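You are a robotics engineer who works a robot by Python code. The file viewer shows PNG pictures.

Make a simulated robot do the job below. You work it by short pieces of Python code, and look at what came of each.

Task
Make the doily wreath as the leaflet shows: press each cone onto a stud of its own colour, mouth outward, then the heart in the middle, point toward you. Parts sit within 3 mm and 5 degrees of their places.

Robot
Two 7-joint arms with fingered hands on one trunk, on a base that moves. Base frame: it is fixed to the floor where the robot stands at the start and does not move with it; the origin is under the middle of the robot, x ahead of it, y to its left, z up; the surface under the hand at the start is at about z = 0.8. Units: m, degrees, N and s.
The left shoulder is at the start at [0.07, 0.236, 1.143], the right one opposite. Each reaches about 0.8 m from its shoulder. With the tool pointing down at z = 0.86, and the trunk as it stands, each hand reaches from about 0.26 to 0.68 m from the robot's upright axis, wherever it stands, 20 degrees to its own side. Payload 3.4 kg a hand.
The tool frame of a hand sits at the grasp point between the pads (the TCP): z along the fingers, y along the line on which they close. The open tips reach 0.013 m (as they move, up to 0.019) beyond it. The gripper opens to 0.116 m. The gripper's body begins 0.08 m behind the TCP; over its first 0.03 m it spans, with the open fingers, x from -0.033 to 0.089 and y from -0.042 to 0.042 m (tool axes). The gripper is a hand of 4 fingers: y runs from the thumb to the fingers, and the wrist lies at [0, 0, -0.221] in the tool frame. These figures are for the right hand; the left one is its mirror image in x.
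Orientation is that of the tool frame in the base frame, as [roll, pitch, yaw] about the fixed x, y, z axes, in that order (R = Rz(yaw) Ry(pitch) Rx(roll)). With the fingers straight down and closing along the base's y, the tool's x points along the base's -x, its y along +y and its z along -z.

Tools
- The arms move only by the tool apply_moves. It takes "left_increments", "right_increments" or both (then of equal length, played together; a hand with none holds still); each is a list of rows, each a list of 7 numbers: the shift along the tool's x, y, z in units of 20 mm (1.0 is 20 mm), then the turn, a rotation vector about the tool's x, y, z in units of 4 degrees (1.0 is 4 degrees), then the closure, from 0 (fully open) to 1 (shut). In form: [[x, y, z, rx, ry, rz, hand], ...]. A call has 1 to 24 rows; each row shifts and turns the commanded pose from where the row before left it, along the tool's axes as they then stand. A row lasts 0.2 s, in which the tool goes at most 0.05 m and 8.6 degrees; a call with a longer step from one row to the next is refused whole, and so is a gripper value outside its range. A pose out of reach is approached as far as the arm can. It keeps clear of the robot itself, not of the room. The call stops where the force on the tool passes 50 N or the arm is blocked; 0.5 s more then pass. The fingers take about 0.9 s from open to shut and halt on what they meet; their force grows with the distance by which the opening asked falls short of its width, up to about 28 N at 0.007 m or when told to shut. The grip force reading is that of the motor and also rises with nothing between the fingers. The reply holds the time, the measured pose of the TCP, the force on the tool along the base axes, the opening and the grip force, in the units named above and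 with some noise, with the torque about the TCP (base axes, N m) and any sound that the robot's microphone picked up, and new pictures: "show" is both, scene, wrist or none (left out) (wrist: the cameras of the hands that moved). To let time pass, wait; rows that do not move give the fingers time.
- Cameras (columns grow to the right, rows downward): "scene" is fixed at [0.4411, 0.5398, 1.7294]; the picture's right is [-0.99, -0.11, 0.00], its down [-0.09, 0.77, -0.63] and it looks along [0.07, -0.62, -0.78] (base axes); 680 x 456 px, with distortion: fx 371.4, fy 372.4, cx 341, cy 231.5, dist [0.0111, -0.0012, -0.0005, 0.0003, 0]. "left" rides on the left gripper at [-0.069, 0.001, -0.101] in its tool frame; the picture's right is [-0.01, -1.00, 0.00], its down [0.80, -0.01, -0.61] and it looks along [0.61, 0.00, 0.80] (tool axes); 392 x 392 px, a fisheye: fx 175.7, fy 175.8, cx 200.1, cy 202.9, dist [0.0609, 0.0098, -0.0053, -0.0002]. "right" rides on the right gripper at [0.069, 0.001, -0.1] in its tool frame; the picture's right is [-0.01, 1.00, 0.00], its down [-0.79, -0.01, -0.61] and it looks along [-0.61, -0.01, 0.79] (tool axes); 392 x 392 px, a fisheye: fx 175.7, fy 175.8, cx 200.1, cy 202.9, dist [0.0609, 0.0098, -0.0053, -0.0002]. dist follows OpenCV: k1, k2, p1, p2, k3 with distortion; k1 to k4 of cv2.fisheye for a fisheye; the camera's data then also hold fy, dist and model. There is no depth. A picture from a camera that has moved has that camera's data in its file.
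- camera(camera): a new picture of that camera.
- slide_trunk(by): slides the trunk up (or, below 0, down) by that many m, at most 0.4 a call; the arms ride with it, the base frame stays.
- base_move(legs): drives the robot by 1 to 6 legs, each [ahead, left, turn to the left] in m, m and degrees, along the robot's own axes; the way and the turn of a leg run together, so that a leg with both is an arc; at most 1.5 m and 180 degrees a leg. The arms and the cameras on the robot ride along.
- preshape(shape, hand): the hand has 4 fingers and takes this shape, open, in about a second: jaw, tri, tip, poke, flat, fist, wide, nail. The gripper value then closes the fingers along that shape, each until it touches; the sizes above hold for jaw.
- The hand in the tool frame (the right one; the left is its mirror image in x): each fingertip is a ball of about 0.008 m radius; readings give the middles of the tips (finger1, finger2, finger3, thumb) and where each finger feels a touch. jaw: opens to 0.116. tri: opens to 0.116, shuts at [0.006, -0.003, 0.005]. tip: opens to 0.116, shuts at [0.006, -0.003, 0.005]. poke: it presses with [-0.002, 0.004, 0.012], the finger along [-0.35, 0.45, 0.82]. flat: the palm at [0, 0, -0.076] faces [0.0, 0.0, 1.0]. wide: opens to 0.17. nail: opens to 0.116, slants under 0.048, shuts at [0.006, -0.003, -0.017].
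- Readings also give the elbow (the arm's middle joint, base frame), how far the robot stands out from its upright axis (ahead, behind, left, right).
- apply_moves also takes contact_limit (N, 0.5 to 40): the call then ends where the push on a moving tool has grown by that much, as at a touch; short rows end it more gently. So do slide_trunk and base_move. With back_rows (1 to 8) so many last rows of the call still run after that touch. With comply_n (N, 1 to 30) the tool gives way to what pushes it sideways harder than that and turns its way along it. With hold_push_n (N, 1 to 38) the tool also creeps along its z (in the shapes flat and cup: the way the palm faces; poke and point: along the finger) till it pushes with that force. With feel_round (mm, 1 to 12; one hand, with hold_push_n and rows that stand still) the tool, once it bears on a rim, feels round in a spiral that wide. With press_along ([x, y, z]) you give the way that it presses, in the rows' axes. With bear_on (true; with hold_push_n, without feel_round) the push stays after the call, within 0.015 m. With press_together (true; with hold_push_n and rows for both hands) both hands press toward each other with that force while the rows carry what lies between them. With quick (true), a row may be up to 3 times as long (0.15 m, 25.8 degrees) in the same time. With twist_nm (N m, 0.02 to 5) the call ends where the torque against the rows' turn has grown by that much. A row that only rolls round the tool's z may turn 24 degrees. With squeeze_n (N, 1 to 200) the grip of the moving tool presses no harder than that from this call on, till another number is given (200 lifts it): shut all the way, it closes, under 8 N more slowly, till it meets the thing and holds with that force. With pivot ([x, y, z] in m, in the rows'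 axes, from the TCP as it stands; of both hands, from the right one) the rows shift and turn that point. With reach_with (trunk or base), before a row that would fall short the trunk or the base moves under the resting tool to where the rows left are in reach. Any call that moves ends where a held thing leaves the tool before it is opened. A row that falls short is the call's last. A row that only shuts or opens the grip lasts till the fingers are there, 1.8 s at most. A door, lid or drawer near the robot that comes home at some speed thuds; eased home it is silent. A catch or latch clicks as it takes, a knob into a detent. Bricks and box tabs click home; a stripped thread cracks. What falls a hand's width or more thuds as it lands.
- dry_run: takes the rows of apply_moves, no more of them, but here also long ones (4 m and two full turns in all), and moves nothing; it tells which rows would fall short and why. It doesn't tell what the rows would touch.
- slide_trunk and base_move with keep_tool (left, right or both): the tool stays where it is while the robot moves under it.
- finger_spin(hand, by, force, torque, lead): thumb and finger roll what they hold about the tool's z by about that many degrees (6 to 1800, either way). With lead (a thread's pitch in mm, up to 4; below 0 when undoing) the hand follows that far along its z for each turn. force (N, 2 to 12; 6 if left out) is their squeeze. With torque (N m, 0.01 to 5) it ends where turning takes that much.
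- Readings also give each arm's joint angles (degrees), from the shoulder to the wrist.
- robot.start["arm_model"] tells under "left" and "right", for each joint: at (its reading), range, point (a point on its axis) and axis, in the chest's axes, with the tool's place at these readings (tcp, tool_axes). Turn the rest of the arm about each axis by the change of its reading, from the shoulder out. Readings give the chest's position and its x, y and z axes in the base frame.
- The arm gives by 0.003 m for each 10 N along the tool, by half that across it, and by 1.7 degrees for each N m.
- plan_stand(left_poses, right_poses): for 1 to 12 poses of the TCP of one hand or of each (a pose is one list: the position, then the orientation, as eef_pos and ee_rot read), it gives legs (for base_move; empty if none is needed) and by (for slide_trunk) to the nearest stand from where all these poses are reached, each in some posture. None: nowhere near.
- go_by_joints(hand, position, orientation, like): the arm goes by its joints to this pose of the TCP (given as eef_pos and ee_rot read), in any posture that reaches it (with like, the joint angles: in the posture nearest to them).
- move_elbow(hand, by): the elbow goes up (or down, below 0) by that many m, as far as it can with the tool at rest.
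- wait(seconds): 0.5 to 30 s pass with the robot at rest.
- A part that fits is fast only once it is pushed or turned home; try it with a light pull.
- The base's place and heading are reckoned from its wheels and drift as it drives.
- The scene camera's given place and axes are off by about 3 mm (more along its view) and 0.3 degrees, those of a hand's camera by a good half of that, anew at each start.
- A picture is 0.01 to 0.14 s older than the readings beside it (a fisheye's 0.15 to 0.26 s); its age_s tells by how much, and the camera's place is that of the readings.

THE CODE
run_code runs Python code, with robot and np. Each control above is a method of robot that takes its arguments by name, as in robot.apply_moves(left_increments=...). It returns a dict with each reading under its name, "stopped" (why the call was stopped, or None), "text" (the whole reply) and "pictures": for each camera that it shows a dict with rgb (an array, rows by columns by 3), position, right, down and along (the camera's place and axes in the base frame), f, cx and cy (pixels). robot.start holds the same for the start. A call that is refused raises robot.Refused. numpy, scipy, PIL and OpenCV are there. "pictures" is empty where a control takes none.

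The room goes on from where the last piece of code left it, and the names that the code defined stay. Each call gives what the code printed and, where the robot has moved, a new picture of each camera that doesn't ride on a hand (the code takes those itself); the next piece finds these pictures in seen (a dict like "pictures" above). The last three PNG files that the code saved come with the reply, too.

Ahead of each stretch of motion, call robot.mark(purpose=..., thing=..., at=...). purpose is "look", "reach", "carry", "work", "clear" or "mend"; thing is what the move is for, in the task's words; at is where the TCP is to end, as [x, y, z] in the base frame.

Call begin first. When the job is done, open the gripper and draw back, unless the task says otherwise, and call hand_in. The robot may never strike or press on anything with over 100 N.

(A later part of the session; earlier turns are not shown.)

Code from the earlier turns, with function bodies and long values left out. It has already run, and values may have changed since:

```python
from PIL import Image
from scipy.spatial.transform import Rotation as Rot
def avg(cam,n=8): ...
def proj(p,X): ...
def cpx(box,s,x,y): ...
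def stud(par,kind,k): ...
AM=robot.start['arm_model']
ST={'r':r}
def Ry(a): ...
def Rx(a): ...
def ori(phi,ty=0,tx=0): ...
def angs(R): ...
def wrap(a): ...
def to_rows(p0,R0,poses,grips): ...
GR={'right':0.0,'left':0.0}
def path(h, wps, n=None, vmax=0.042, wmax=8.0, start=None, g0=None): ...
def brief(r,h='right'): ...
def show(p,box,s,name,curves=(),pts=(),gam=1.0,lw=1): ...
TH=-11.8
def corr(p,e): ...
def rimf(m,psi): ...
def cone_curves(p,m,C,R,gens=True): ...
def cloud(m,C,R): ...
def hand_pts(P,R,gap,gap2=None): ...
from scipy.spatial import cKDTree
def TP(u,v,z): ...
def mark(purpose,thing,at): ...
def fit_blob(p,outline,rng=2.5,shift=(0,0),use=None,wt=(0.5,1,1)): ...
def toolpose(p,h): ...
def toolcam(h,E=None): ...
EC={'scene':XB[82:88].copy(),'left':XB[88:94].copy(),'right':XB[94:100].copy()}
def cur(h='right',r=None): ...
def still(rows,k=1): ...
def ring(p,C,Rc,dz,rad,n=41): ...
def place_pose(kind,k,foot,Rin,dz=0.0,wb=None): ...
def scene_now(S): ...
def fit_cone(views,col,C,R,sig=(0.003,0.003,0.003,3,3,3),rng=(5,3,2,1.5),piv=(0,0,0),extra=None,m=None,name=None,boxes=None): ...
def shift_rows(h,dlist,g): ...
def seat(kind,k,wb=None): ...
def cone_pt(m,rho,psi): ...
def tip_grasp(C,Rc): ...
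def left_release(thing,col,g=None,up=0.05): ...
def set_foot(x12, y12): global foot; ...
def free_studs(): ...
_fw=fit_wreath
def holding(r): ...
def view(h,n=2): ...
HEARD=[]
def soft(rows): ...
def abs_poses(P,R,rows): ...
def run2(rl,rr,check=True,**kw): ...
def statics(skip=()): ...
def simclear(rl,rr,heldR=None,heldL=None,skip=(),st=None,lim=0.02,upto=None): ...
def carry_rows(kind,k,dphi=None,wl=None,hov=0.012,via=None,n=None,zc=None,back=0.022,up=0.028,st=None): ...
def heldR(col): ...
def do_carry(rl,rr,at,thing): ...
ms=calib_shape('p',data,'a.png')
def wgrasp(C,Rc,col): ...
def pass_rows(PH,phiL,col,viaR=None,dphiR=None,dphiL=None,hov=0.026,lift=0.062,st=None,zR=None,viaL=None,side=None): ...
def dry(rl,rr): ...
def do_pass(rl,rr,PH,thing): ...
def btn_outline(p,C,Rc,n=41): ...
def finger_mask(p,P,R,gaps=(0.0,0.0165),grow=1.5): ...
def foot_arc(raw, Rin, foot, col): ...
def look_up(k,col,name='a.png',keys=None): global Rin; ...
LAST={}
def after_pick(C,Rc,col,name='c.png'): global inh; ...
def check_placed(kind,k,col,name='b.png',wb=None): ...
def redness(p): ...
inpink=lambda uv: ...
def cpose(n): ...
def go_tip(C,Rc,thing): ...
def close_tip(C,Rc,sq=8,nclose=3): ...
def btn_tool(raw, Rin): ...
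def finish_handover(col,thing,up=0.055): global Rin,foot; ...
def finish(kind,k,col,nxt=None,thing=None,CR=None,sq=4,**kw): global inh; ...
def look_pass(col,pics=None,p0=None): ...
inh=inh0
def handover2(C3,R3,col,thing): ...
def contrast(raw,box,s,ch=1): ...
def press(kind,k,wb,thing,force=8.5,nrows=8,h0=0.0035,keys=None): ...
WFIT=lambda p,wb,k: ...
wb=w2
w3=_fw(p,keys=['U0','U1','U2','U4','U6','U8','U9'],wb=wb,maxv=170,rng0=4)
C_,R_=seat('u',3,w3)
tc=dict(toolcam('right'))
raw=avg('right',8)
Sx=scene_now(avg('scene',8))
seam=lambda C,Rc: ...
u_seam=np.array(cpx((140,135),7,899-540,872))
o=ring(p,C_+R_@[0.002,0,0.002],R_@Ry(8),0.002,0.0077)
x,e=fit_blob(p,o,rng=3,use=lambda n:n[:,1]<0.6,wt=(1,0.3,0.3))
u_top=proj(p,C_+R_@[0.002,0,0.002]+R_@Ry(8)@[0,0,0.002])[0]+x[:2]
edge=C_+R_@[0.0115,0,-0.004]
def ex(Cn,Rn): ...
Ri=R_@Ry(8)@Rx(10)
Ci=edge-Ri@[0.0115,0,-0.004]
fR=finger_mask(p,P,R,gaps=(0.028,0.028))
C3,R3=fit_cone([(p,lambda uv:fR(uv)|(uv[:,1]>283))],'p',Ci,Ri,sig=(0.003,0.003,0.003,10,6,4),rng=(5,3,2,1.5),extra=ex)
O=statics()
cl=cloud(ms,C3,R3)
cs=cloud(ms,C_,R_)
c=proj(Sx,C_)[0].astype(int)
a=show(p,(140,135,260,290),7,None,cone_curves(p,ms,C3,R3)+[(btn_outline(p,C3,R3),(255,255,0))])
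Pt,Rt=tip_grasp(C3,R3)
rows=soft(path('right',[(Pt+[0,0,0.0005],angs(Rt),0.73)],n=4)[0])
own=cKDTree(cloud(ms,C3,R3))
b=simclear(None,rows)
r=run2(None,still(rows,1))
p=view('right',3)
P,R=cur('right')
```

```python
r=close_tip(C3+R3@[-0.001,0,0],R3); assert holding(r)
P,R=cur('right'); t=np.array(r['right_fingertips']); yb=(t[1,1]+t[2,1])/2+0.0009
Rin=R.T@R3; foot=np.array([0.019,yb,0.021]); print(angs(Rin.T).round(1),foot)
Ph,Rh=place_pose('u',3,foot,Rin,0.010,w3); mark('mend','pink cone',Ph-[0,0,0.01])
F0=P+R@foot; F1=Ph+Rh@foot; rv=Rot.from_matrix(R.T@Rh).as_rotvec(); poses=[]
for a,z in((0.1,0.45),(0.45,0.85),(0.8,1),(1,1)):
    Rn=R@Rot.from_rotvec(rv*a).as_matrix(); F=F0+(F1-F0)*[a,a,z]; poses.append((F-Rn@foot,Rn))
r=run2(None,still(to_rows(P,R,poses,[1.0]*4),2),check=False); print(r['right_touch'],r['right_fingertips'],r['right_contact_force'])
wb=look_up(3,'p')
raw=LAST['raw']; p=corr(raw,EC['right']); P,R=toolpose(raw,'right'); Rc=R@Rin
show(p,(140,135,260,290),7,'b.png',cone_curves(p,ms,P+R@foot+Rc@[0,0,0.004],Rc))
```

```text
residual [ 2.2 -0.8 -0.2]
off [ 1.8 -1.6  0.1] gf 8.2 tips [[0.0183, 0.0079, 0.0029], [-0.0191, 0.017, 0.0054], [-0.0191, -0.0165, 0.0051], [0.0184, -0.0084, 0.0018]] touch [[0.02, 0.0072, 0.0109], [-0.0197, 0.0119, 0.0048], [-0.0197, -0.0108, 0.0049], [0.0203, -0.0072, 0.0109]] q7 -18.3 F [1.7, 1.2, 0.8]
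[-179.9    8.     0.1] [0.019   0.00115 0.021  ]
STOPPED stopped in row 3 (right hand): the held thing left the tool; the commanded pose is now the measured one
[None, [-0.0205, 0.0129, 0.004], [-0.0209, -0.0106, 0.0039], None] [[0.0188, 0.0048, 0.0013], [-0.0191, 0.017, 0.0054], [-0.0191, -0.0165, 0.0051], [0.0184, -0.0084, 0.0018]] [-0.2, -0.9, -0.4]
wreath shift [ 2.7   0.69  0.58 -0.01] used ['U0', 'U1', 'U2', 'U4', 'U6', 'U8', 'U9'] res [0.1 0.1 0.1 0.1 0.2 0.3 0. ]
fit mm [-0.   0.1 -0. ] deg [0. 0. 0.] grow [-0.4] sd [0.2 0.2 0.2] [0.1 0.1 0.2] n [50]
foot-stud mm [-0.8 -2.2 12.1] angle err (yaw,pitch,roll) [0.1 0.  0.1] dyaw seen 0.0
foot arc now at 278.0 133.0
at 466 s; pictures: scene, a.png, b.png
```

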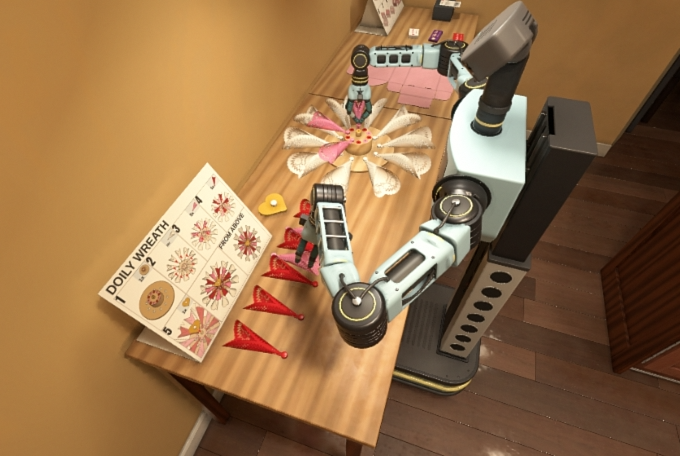

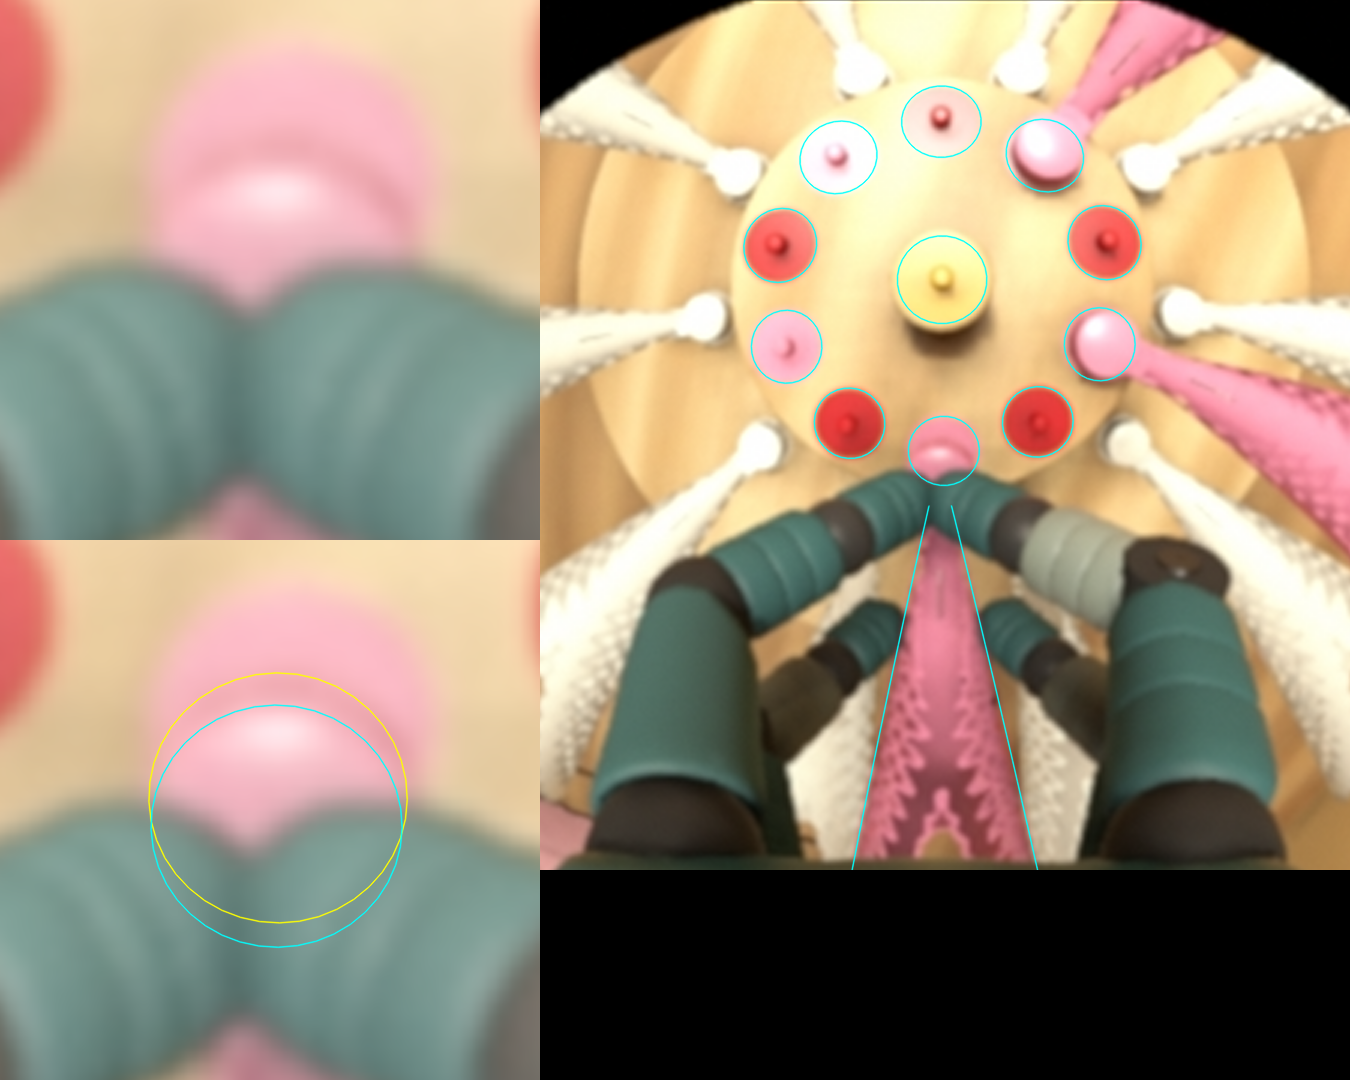

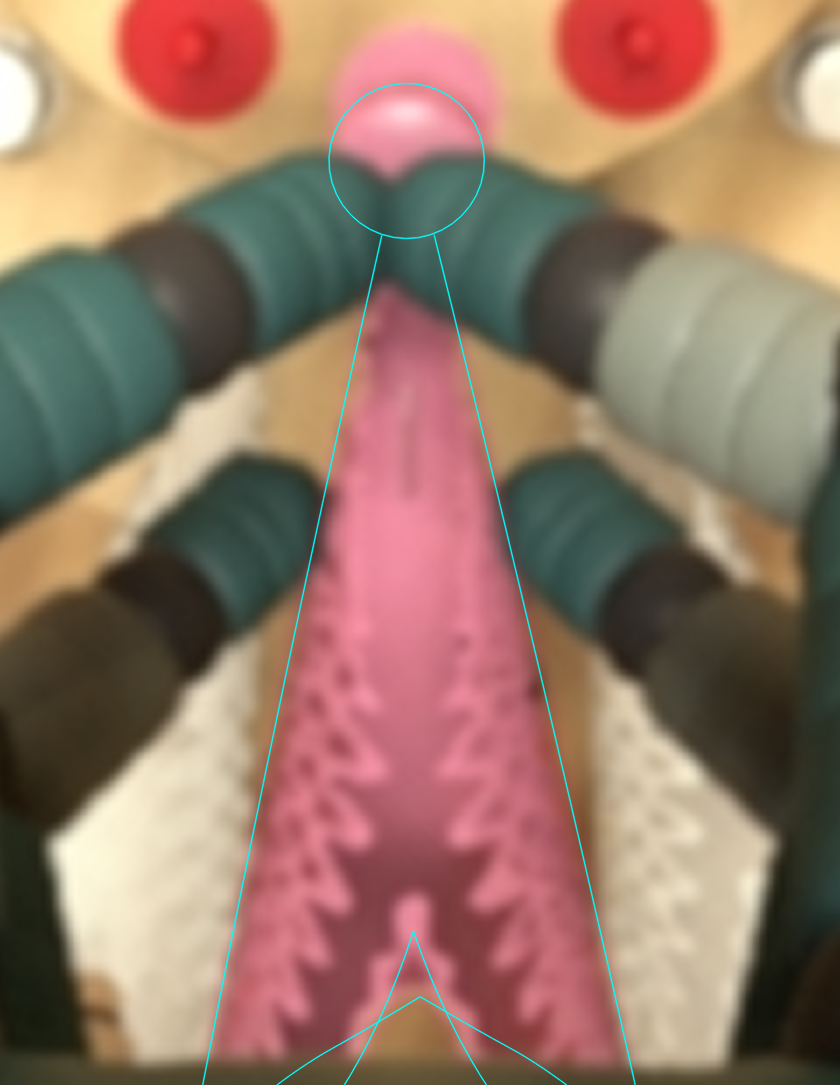

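```python
set_foot(279,135)
WFIT=lambda p,wb,k:_fw(p,keys=[q for q in free_studs() if q!=f'U{k}' and q[0]=='U'],wb=wb,maxv=170,rng0=4)
ok,wb=press('u',3,wb,'pink cone',force=9,nrows=8); print(ok); brief(ST['r'])
raw=avg('right',1); p=corr(raw,EC['right']); P,R=toolpose(raw,'right'); w2=WFIT(p,wb,3)
print('stud in tool',(R.T@(stud(w2,'u',3)-P)).round(4),'foot',foot.round(4),'hand',angs(R).round(1))
C_,R_=seat('u',3,w2); tc=dict(toolcam('right')); tc['rgb']=raw['rgb']
a=show(tc,(175,135,220,180),12,None,[(ring(tc,foot,Rin,0,0.008),(255,255,0)),ring(p,stud(w2,'u',3),np.eye(3),0,0.008)],gam=1.3); b=show(tc,(175,135,220,180),12,None,gam=1.3)
c=show(p,(140,135,260,290),7,None,cone_curves(p,ms,C_,R_))[:1080]
Image.fromarray(np.hstack([np.vstack([a,b]),c])).save('a.png')
```

```text
foot [0.0188 0.0012 0.021 ]
wreath shift [ 0.16 -0.23 -1.52  0.07] used ['U0', 'U1', 'U2', 'U4', 'U6', 'U8', 'U9'] res [0.1 0.2 0.1 0.1 0.1 0.2 0.1]
before press: stud-foot [ 0.7 -0.3 -2.5] F [-0.1, 0.3, 0.8]
** heard: snap
['right_contact_force: [-0.7, 1.4, 9.7]', 'right_mean force: [-0.38, 0.27, 7.8]', 'right_touch: [-, [-0.0203, 0.011, 0.004], [-0.0195, -0.0113, 0.0045], -]', 'heard: snap']
True
t 473.6 stopped None pos [0.5134, -0.6819, 0.878] ang [96.5  7.8  0.3] F [-0.7, 1.4, 9.7] T [-0.15, -0.01, -0.04] gap 0.0122 gf 8.2
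   tips [[0.0188, 0.0048, 0.0013], [-0.0198, 0.017, 0.0036], [-0.0191, -0.0165, 0.0051], [0.0184, -0.0084, 0.0018]] q [71.2, 74.0, -76.8, 87.9, 92.9, -85.9, -4.7] base [0.1418, -0.1814, -11.1]
   >> right_mean force: [-0.38, 0.27, 7.8]
   >> right_touch: [-, [-0.0203, 0.011, 0.004], [-0.0195, -0.0113, 0.0045], -]
   >> right joints allow a turn about the tool's z of: [170.0, -160.0]
   >> heard: snap
wreath shift [ 0.41 -0.95  0.6  -0.1 ] used ['U0', 'U1', 'U2', 'U4', 'U6', 'U8', 'U9'] res [0.1 0.1 0.1 0.1 0.1 0.2 0.1]
stud in tool [0.0182 0.0011 0.0208] foot [0.0188 0.0012 0.021 ] hand [96.4  7.8  0.4]
at 475 s; pictures: scene, a.png
```

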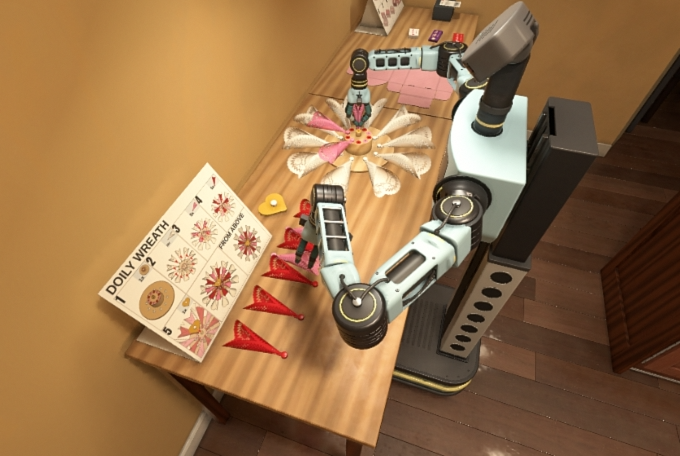

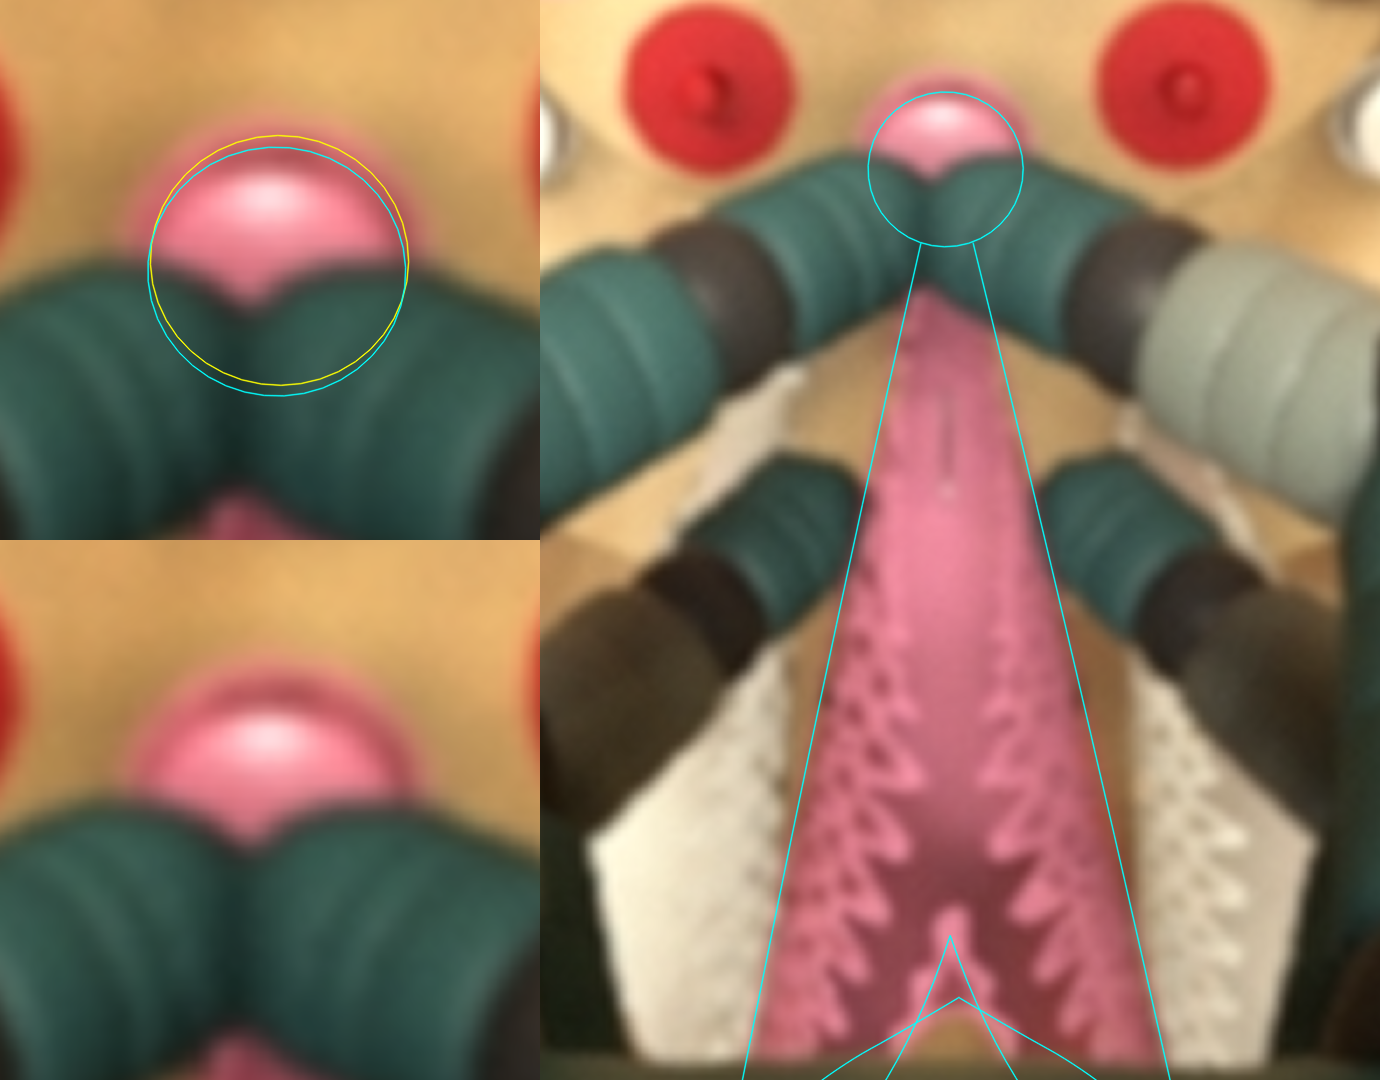

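```python
wb=w2; finish('u',3,'p','p2','pink cone',up=0.085)
```

```text
fit mm [0.6 1.2 0.1] deg [ 0.1 -0.2 -0.2] grow [-0.] sd [0.5 0.3 0.6] [0.3 0.2 0.2] n [116]
t 485.1 elbows [0.2096, -0.7023, 1.1448] [0.4359, 0.2422, 1.1053] q7 -0.5 156.4
[[-0.0187, 0.0377, 0.0048], [0.0159, 0.0266, 0.0054], [0.0168, -0.0273, 0.0072], [-0.0204, -0.0367, 0.0039]] [[-0.0194, 0.0433, 0.004], [0.0193, 0.0324, 0.0037], [0.0189, -0.0329, 0.0046], [-0.0188, -0.0421, 0.0037]] 4.0
wreath shift [-0.34  0.93 -0.8   0.01] used ['U0', 'U1', 'U2', 'U4', 'U6', 'U8', 'U9', 'C0'] res [0.  0.1 0.2 0.1 0.1 0.1 0.  0.4]
button off seat mm (radial, side) [0.6 0.2]
fit mm [ 0.7 -0.1  0.1] deg [-0.2 -2.   0.1] grow [-0.1] sd [0.4 0.2 0.3] [0.6 0.3 0.2] n [149]
at 485 s; pictures: scene, a.png, c.png, b.png
```

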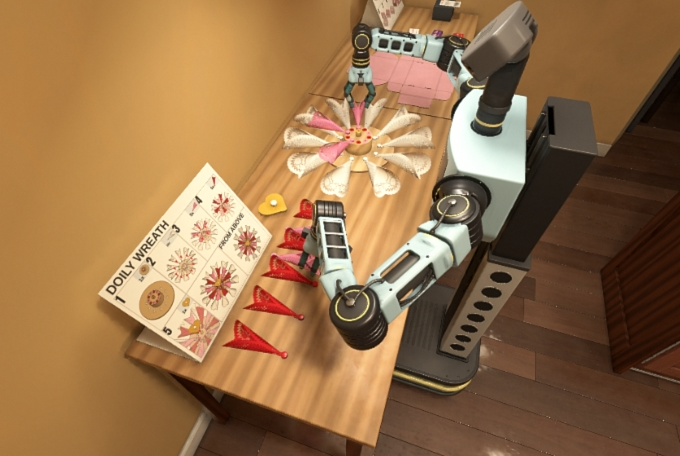

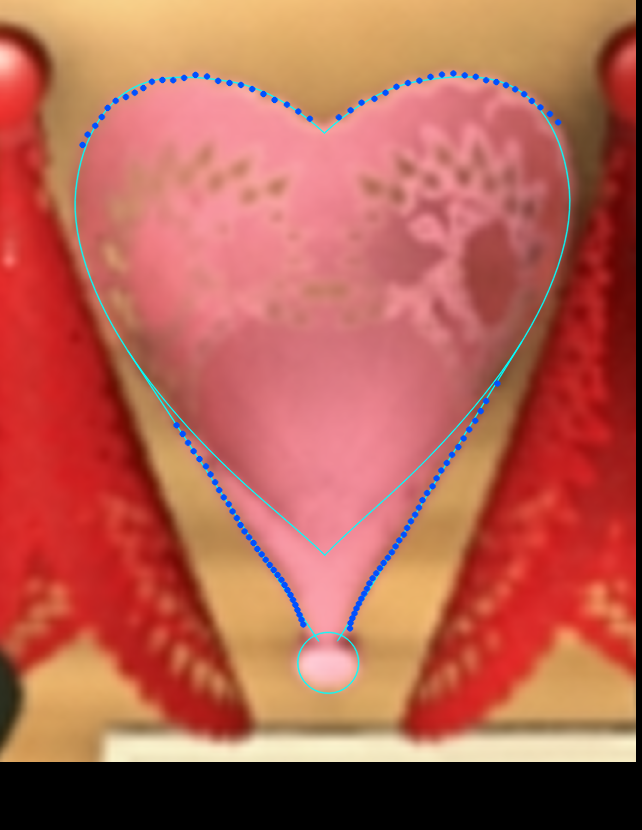

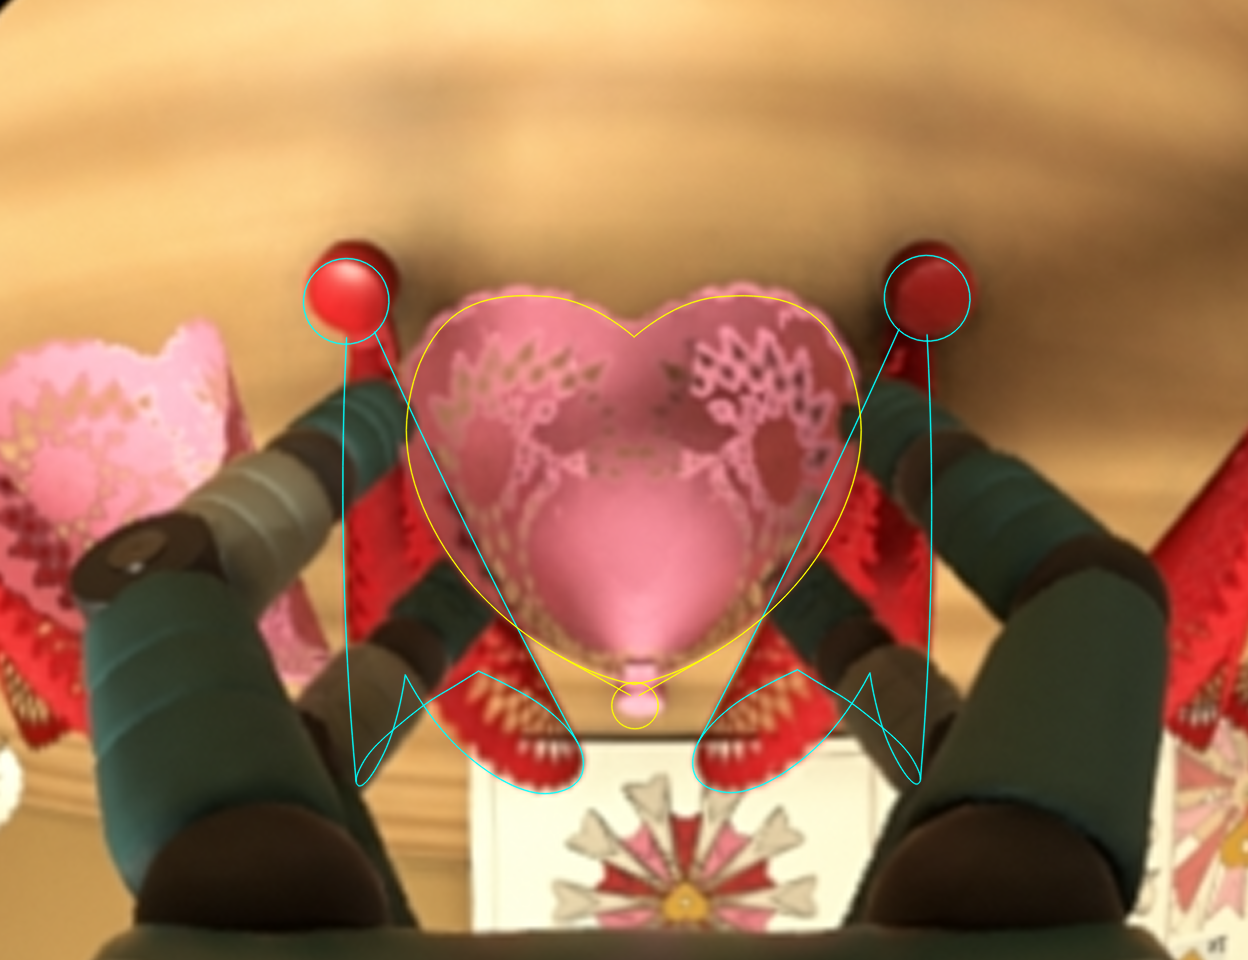

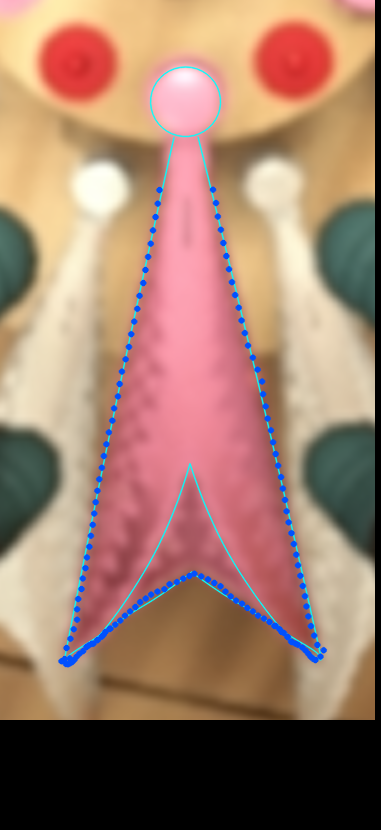

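```python
PITCH=8
def drooped(deg):
    Ri=inh[1]@Ry(-deg); pv=np.array([0.13,0,0.03]); return (inh[0]+inh[1]@pv-Ri@pv,Ri)
inh0=inh
for (u,v,ph) in[(0.62,-0.14,350),(0.61,-0.15,347),(0.63,-0.16,352)]:
    PH=TP(u,v,0.97); inh=drooped(5); rl,rr=pass_rows(PH,TH+ph,'p',lift=0.066,hov=0.026); inh=inh0
    print((u,v,ph)); b=simclear(rl,rr,heldL=('p',*drooped(2))); dry(rl,rr)
    # with the grasp of a drooped cone added
    RH=ori(TH+ph,14); q=drooped(13); Pt,Rt=tip_grasp(PH+RH@q[0],RH@q[1]); Pe,Re,_=abs_poses(*cur('right'),rr)[-1]
    dry(rl,rr+to_rows(Pe,Re,[(Pt,Rt)],[0.7]))
```

```text
nl,nr 11 20 dL,dR -10 -118
(0.62, -0.14, 350)
rows 21 clearances mm: {'leftcone/r2': (9, 2.3), 'left/r2': (10, 0.0), 'left/r3': (11, 0.0), 'leftcone/r3': (12, 1.7), 'right/leftcone': (16, 18.7), 'left/p1': (18, 0.0)}
every row is in reach
every row is in reach
nl,nr 11 20 dL,dR -13 -121
(0.61, -0.15, 347)
rows 21 clearances mm: {'leftcone/r2': (9, 2.3), 'left/r2': (10, 0.0), 'left/r3': (11, 0.0), 'leftcone/r3': (12, 1.7), 'right/leftcone': (17, 18.7), 'left/p1': (18, 0.0)}
every row is in reach
every row is in reach
nl,nr 12 20 dL,dR -8 -116
(0.63, -0.16, 352)
rows 21 clearances mm: {'leftcone/r2': (9, 2.0), 'left/r2': (10, 0.0), 'left/r3': (11, 0.0), 'leftcone/r3': (12, 1.7), 'right/leftcone': (15, 18.7), 'left/p1': (18, 0.0)}
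every row is in reach
every row is in reach
at 485 s; pictures: scene
```

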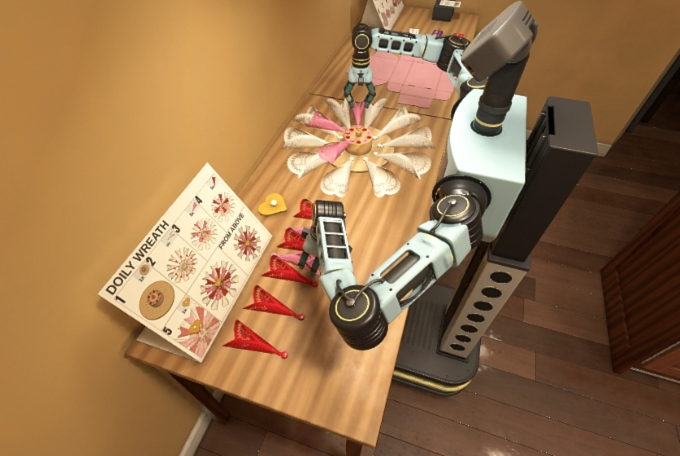

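```python
PH=TP(0.62,-0.145,0.975); inh=drooped(5); rl,rr=pass_rows(PH,TH+350,'p',lift=0.066,hov=0.026); inh=inh0
r=do_pass(rl,rr,PH,'pink cone'); print(r['left_touch'],r['left_fingertips'])
C3,R3=look_pass('p')
```

```text
nl,nr 11 20 dL,dR -10 -118
t 490.2 qL [87.3, 20.2, -80.0, 106.1, -103.5, 95.4, 163.5] qR [86.4, 9.2, -76.0, 67.2, 78.5, -100.2, 156.6] [0.5307, 0.0513, 1.1415] [0.4317, -0.4965, 1.1403] gf 3.6
[[-0.0192, 0.0369, 0.0043], [0.0161, 0.0274, 0.006], [0.0164, -0.0267, 0.006], [-0.0197, -0.0363, 0.004]] [[-0.0194, 0.0433, 0.004], [0.0195, 0.0326, 0.0037], [0.0186, -0.0314, 0.0036], [-0.0188, -0.0421, 0.0037]]
coarse [34.3 -2.   9.3 25. ]
button shift px [-4.7 -0.3  0.9] e 0.33 mm [-0.3 -3.8  0. ]
button shift px [-0.  -0.   0.9] e 0.34 mm [-0. -0. -0.]
left button [25.    1.75 -0.5 ]
fit mm [ 0.2  0.2 -0.1] deg [-2.  -0.2  1.4] grow [ 0.3 -0.5] sd [0.2 0.1 0.2] [0.5 0.2 0.1] n [78, 73]
res [ 1.6 -0.  -0.2  2. ] cone angles [159.8  -2.7  -1.7]
at 490 s; pictures: scene, a.png, c.png
```

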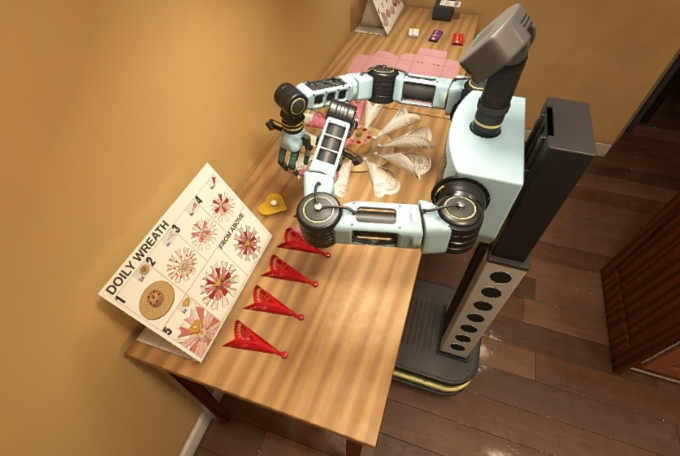

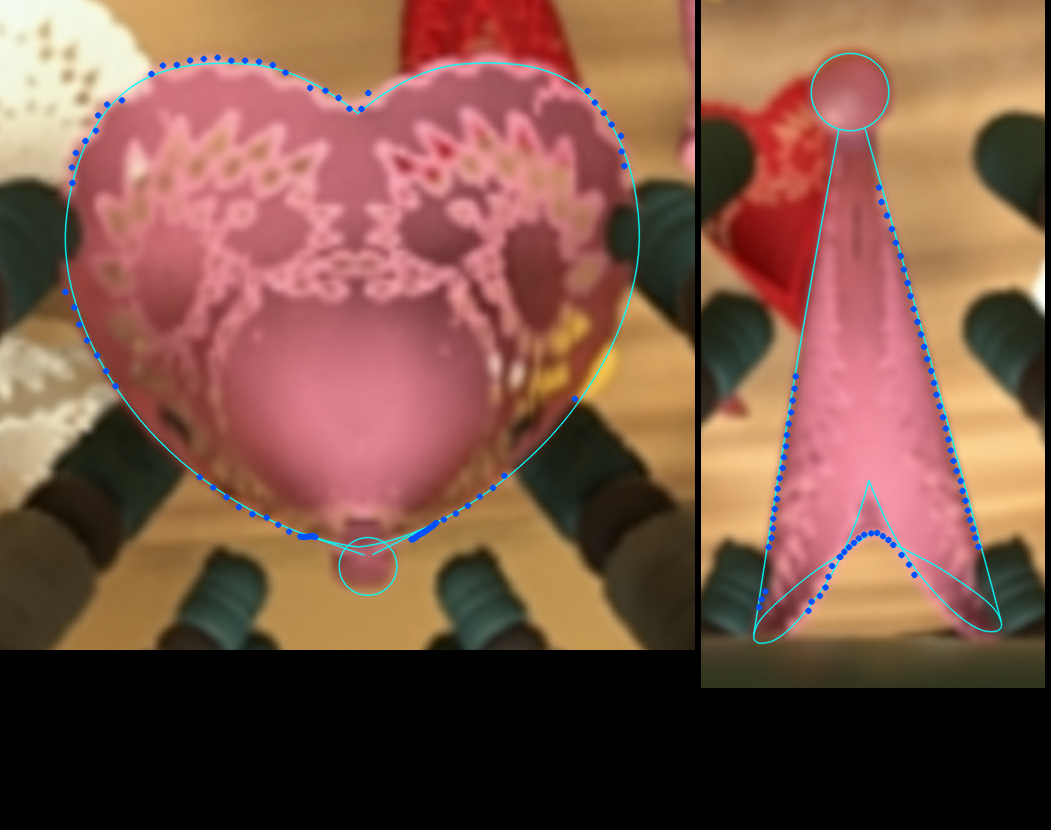

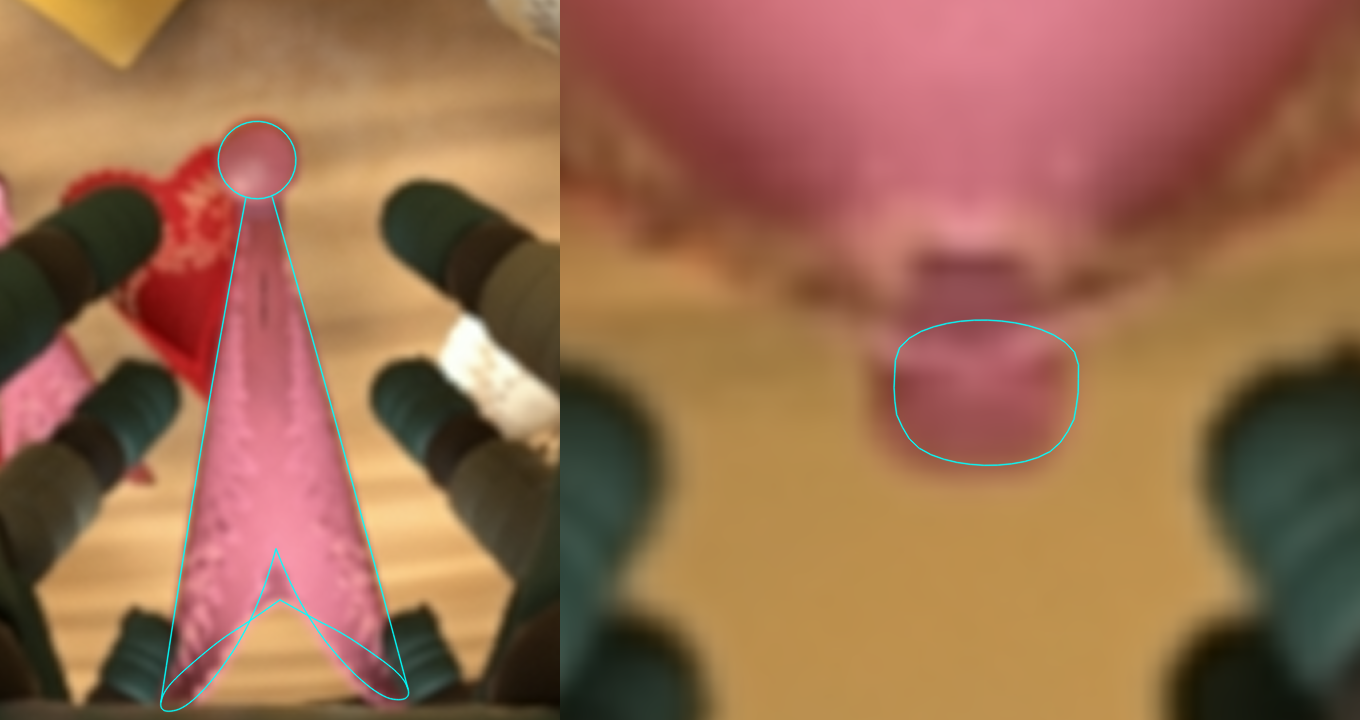

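```python
HEART_R=LAST['pp'][0]
def precheck(C3,R3,col,k,wl_fn,**kw):
    global foot,Rin
    foot=np.array([0.0187,0.0012,0.021]); Rin=ori(180,PITCH-1).T; Pl,Rl=cur('left'); st={'right':tip_grasp(C3,R3),'left':(Pl+[0,0,0.055],Rl)}
    wl=wl_fn(st['left']) if wl_fn else None; g0=GR['left']; GR['left']=0.27
    rl,rr,at=carry_rows('u',k,wl=wl,st=st,**kw); b=simclear(rl,rr,heldR=heldR(col),st=st); GR['left']=g0
    P,R=cur('right'); pre=to_rows(P,R,[st['right']],[0.7]); prel=to_rows(Pl,Rl,[st['left']],[1.0])
    ok=dry(prel+rl if rl else prel,pre+rr); return ok and min(v[0] for v in b.values())>0.005
def left_to(n,dphi=None,zv=0.125,hv=0.055,start=None):
    Pg,Rg,g=wgrasp(*cpose(n),n[0]); Pl_,Rl_=start or cur('left'); dv=Pl_-Pg; dv[2]=0; a0=angs(Rl_); a1=angs(Rg)
    dL=wrap(a1[0]-a0[0]) if dphi is None else wrap(a1[0]-a0[0]-dphi)+dphi
    q0=Pl_-0.3*dv; q0[2]=Pl_[2]+0.004
    return [(q0,[a0[0]+0.2*dL,a0[1]+0.3*(a1[1]-a0[1]),0],g,0.2*dL),(Pg+0.15*dv+[0,0,zv],[a1[0]-0.08*dL,a1[1],0],g,0.72*dL),(Pg+[0,0,hv],a1,g,0.08*dL)]
for k in(9,1): print(k,precheck(C3,R3,'p',k,lambda s:left_to('p1',start=s),zc=0.96))
```

```text
rows 12 clearances mm: {'left/right': (13, 0.0), 'rightcone/drum': (13, 11.7)}
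right hand would fall short: row 8 (row 8: joint 6, 7 at its end (1 is at the shoulder); short by 0.043 m and 4.0 degrees; another posture of the arm reaches the last pose; with reach_with the robot looks for a place from which the rows are in reach)
9 False
rows 14 clearances mm: {'rightcone/drum': (12, 13.7), 'left/right': (13, 0.0), 'rightcone/post': (18, 12.3)}
every row is in reach
1 True
at 490 s; pictures: scene
```

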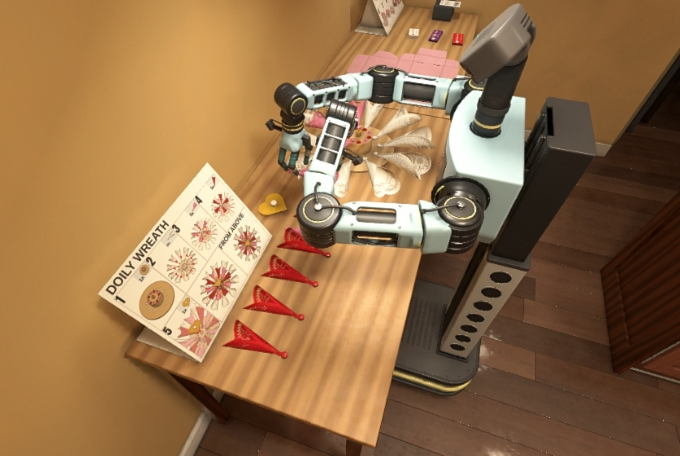

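```python
foot=np.array([0.0187,0.0012,0.021]); Rin=ori(180,PITCH-1).T
Pl,Rl=cur('left'); P,R=cur('right'); Pt,Rt=tip_grasp(C3,R3); a0=angs(Rt)
def try_u9(extra=0,fr=(0,0.1,0.3),zs=(0.96,0.94)):
    Ph,Rh=place_pose('u',9,foot,Rin,0.0); a1=angs(Rh); dR=wrap(a1[0]+extra-a0[0]); dv=Pt-Ph; dv[2]=0; L=np.linalg.norm(dv); dv/=L
    q1=Ph+dv*L*0.5; q1[2]=zs[0]; q2=Ph+dv*0.03; q2[2]=zs[1]
    W=[(q1,[a0[0]+fr[0]*dR,a0[1],0],1.0),(q2,[a0[0]+fr[1]*dR,a1[1],0],1.0),(Ph+[0,0,0.03],[a0[0]+fr[2]*dR,a1[1],0],1.0),(Ph+[0,0,0.015],[a0[0]+dR,a1[1],0],1.0),(Ph,[a0[0]+dR,a1[1],0],1.0)]
    rr=path('right',W,start=(Pt,Rt))[0]; wl=left_to('p1',start=(Pl+[0,0,0.055],Rl)); rl=path('left',wl,start=(Pl+[0,0,0.055],Rl),n=len(rr)-3)[0]
    print('extra',extra,'rows',len(rr)); return dry(to_rows(Pl,Rl,[(Pl+[0,0,0.055],Rl)],[1.0])+rl,to_rows(P,R,[(Pt,Rt)],[0.7])+rr)
for e in(0,-4,-8): try_u9(e)
print(AM['right']['range'])
```

```text
extra 0 rows 14
every row is in reach
extra -4 rows 14
every row is in reach
extra -8 rows 15
every row is in reach
[[-66.0, 170.0], [-23.0, 147.0], [-147.0, 147.0], [2.0, 144.0], [-164.0, 164.0], [-115.0, 115.0], [-172.0, 172.0]]
at 490 s; pictures: scene
```

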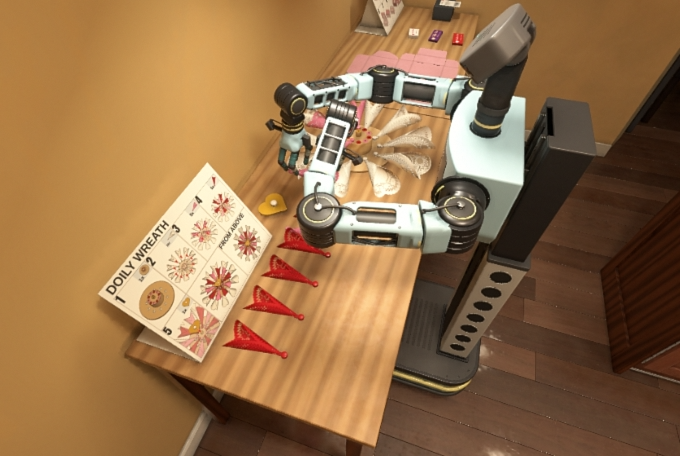

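```python
def u9_rows(stR,stL,hov=0.012):
    Pt,Rt=stR; a0=angs(Rt); Ph,Rh=place_pose('u',9,foot,Rin,hov); a1=angs(Rh); dR=wrap(a1[0]-a0[0]); dv=Pt-Ph; dv[2]=0; L=np.linalg.norm(dv); dv/=L
    q1=Ph+dv*L*0.5; q1[2]=0.965; q2=Ph+dv*0.03; q2[2]=0.948
    W=[(q1,[a0[0],a0[1],0],1.0),(q2,[a0[0]+0.15*dR,a1[1],a1[2]],1.0),(Ph+[0,0,0.022],[a0[0]+0.7*dR,a1[1],a1[2]],1.0),(Ph,a1,1.0)]
    rr=soft(path('right',W,start=stR)[0]); wl=left_to('p1',start=stL); rl=path('left',wl,start=stL,n=len(rr)-3)[0]; return rl,rr,Ph-[0,0,hov]
st={'right':(Pt,Rt),'left':(Pl+[0,0,0.055],Rl)}; GR['left']=0.27; rl,rr,at=u9_rows(st['right'],st['left']); b=simclear(rl,rr,heldR=heldR('p'),st=st); GR['left']=1.0
assert dry(to_rows(Pl,Rl,[st['left']],[1.0])+rl,to_rows(P,R,[(Pt,Rt)],[0.7])+rr) and min(v[0] for v in b.values())>0.005
def finish_handover(col,thing,up=0.055):
    global foot,Rin
    r=left_release(thing,col,g=0.27,up=up); print(r['right_grip_force'],r.get('right_touch'))
    TR_=avg('right',1); P,R=toolpose(TR_,'right'); LAST['TR']=TR_
    t=np.array(r['right_fingertips']); yb=(t[1,1]+t[2,1])/2+0.0009
    Rin=ori(180,PITCH-0.8).T; foot=np.array([0.0187,yb,0.021])
def show_inhand(raw,col,name='b.png'):
    p=corr(raw,EC['right']); P,R=toolpose(raw,'right'); Rc=R@Rin
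    show(p,(140,135,260,290),7,name,cone_curves(p,ms,P+R@foot+Rc@[0,0,0.004],Rc))
ok=handover2(C3,R3,'p','pink cone'); assert ok
rl,rr,at=u9_rows(cur('right'),cur('left'))
r=do_carry(rl,rr,at,'pink cone'); print(r['right_touch'],r['right_fingertips'])
wb=look_up(9,'p'); show_inhand(LAST['raw'],'p')
tc=dict(LAST['TR']); show(tc,(175,135,220,180),12,'c.png',gam=0.6)
```

```text
rows 14 clearances mm: {'left/right': (13, 0.0), 'rightcone/drum': (13, 13.7)}
every row is in reach
button shift px [ 3.1 -1.6  0.5] e 0.25 mm [-1.1  2.2 -0.3]
residual [ 1.3 -0.8  0.3]
off [-2.2 -0.5 -0.6] gf 7.8 tips [[0.0194, 0.0076, 0.0031], [-0.0196, 0.0174, 0.0056], [-0.0188, -0.0171, 0.0055], [0.0182, -0.0082, 0.0027]] touch [[0.0202, 0.0086, 0.0112], [-0.0199, 0.0109, 0.0041], [-0.02, -0.0111, 0.0042], [0.0195, -0.0081, 0.0111]] q7 157.9 F [0.3, 0.8, 0.2]
7.5 [[0.0204, 0.0074, 0.0107], [-0.0201, 0.0111, 0.0039], [-0.0197, -0.0107, 0.0034], [0.0191, -0.0081, 0.0116]]
t 498.4 qR [63.1, 81.7, -68.6, 127.9, 76.7, -87.0, 172.3] qL [76.8, 42.9, -83.2, 125.7, -113.2, 91.4, 170.5]
[None, [-0.0197, 0.0111, 0.0044], [-0.0201, -0.0114, 0.0039], None] [[0.019, 0.0048, 0.0023], [-0.0187, 0.0154, 0.0042], [-0.0187, -0.016, 0.0058], [0.0181, -0.0073, 0.0023]]
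wreath shift [ 1.58 -0.23 -0.07  0.03] used ['U0', 'U1', 'U2', 'U4', 'U6', 'U8'] res [0.2 0.2 0.  0.2 0.  0.2]
fit mm [ 0.  -0.3  0. ] deg [ 0.  -0.   0.2] grow [-0.6] sd [0.2 0.3 0.2] [0.1 0.1 0.2] n [47]
foot-stud mm [ 1.2 -1.1 11.9] angle err (yaw,pitch,roll) [ 0.  -0.1 -0.3] dyaw seen 0.25
foot arc now at 277.0 138.0
at 498 s; pictures: scene, a.png, b.png, c.png
```

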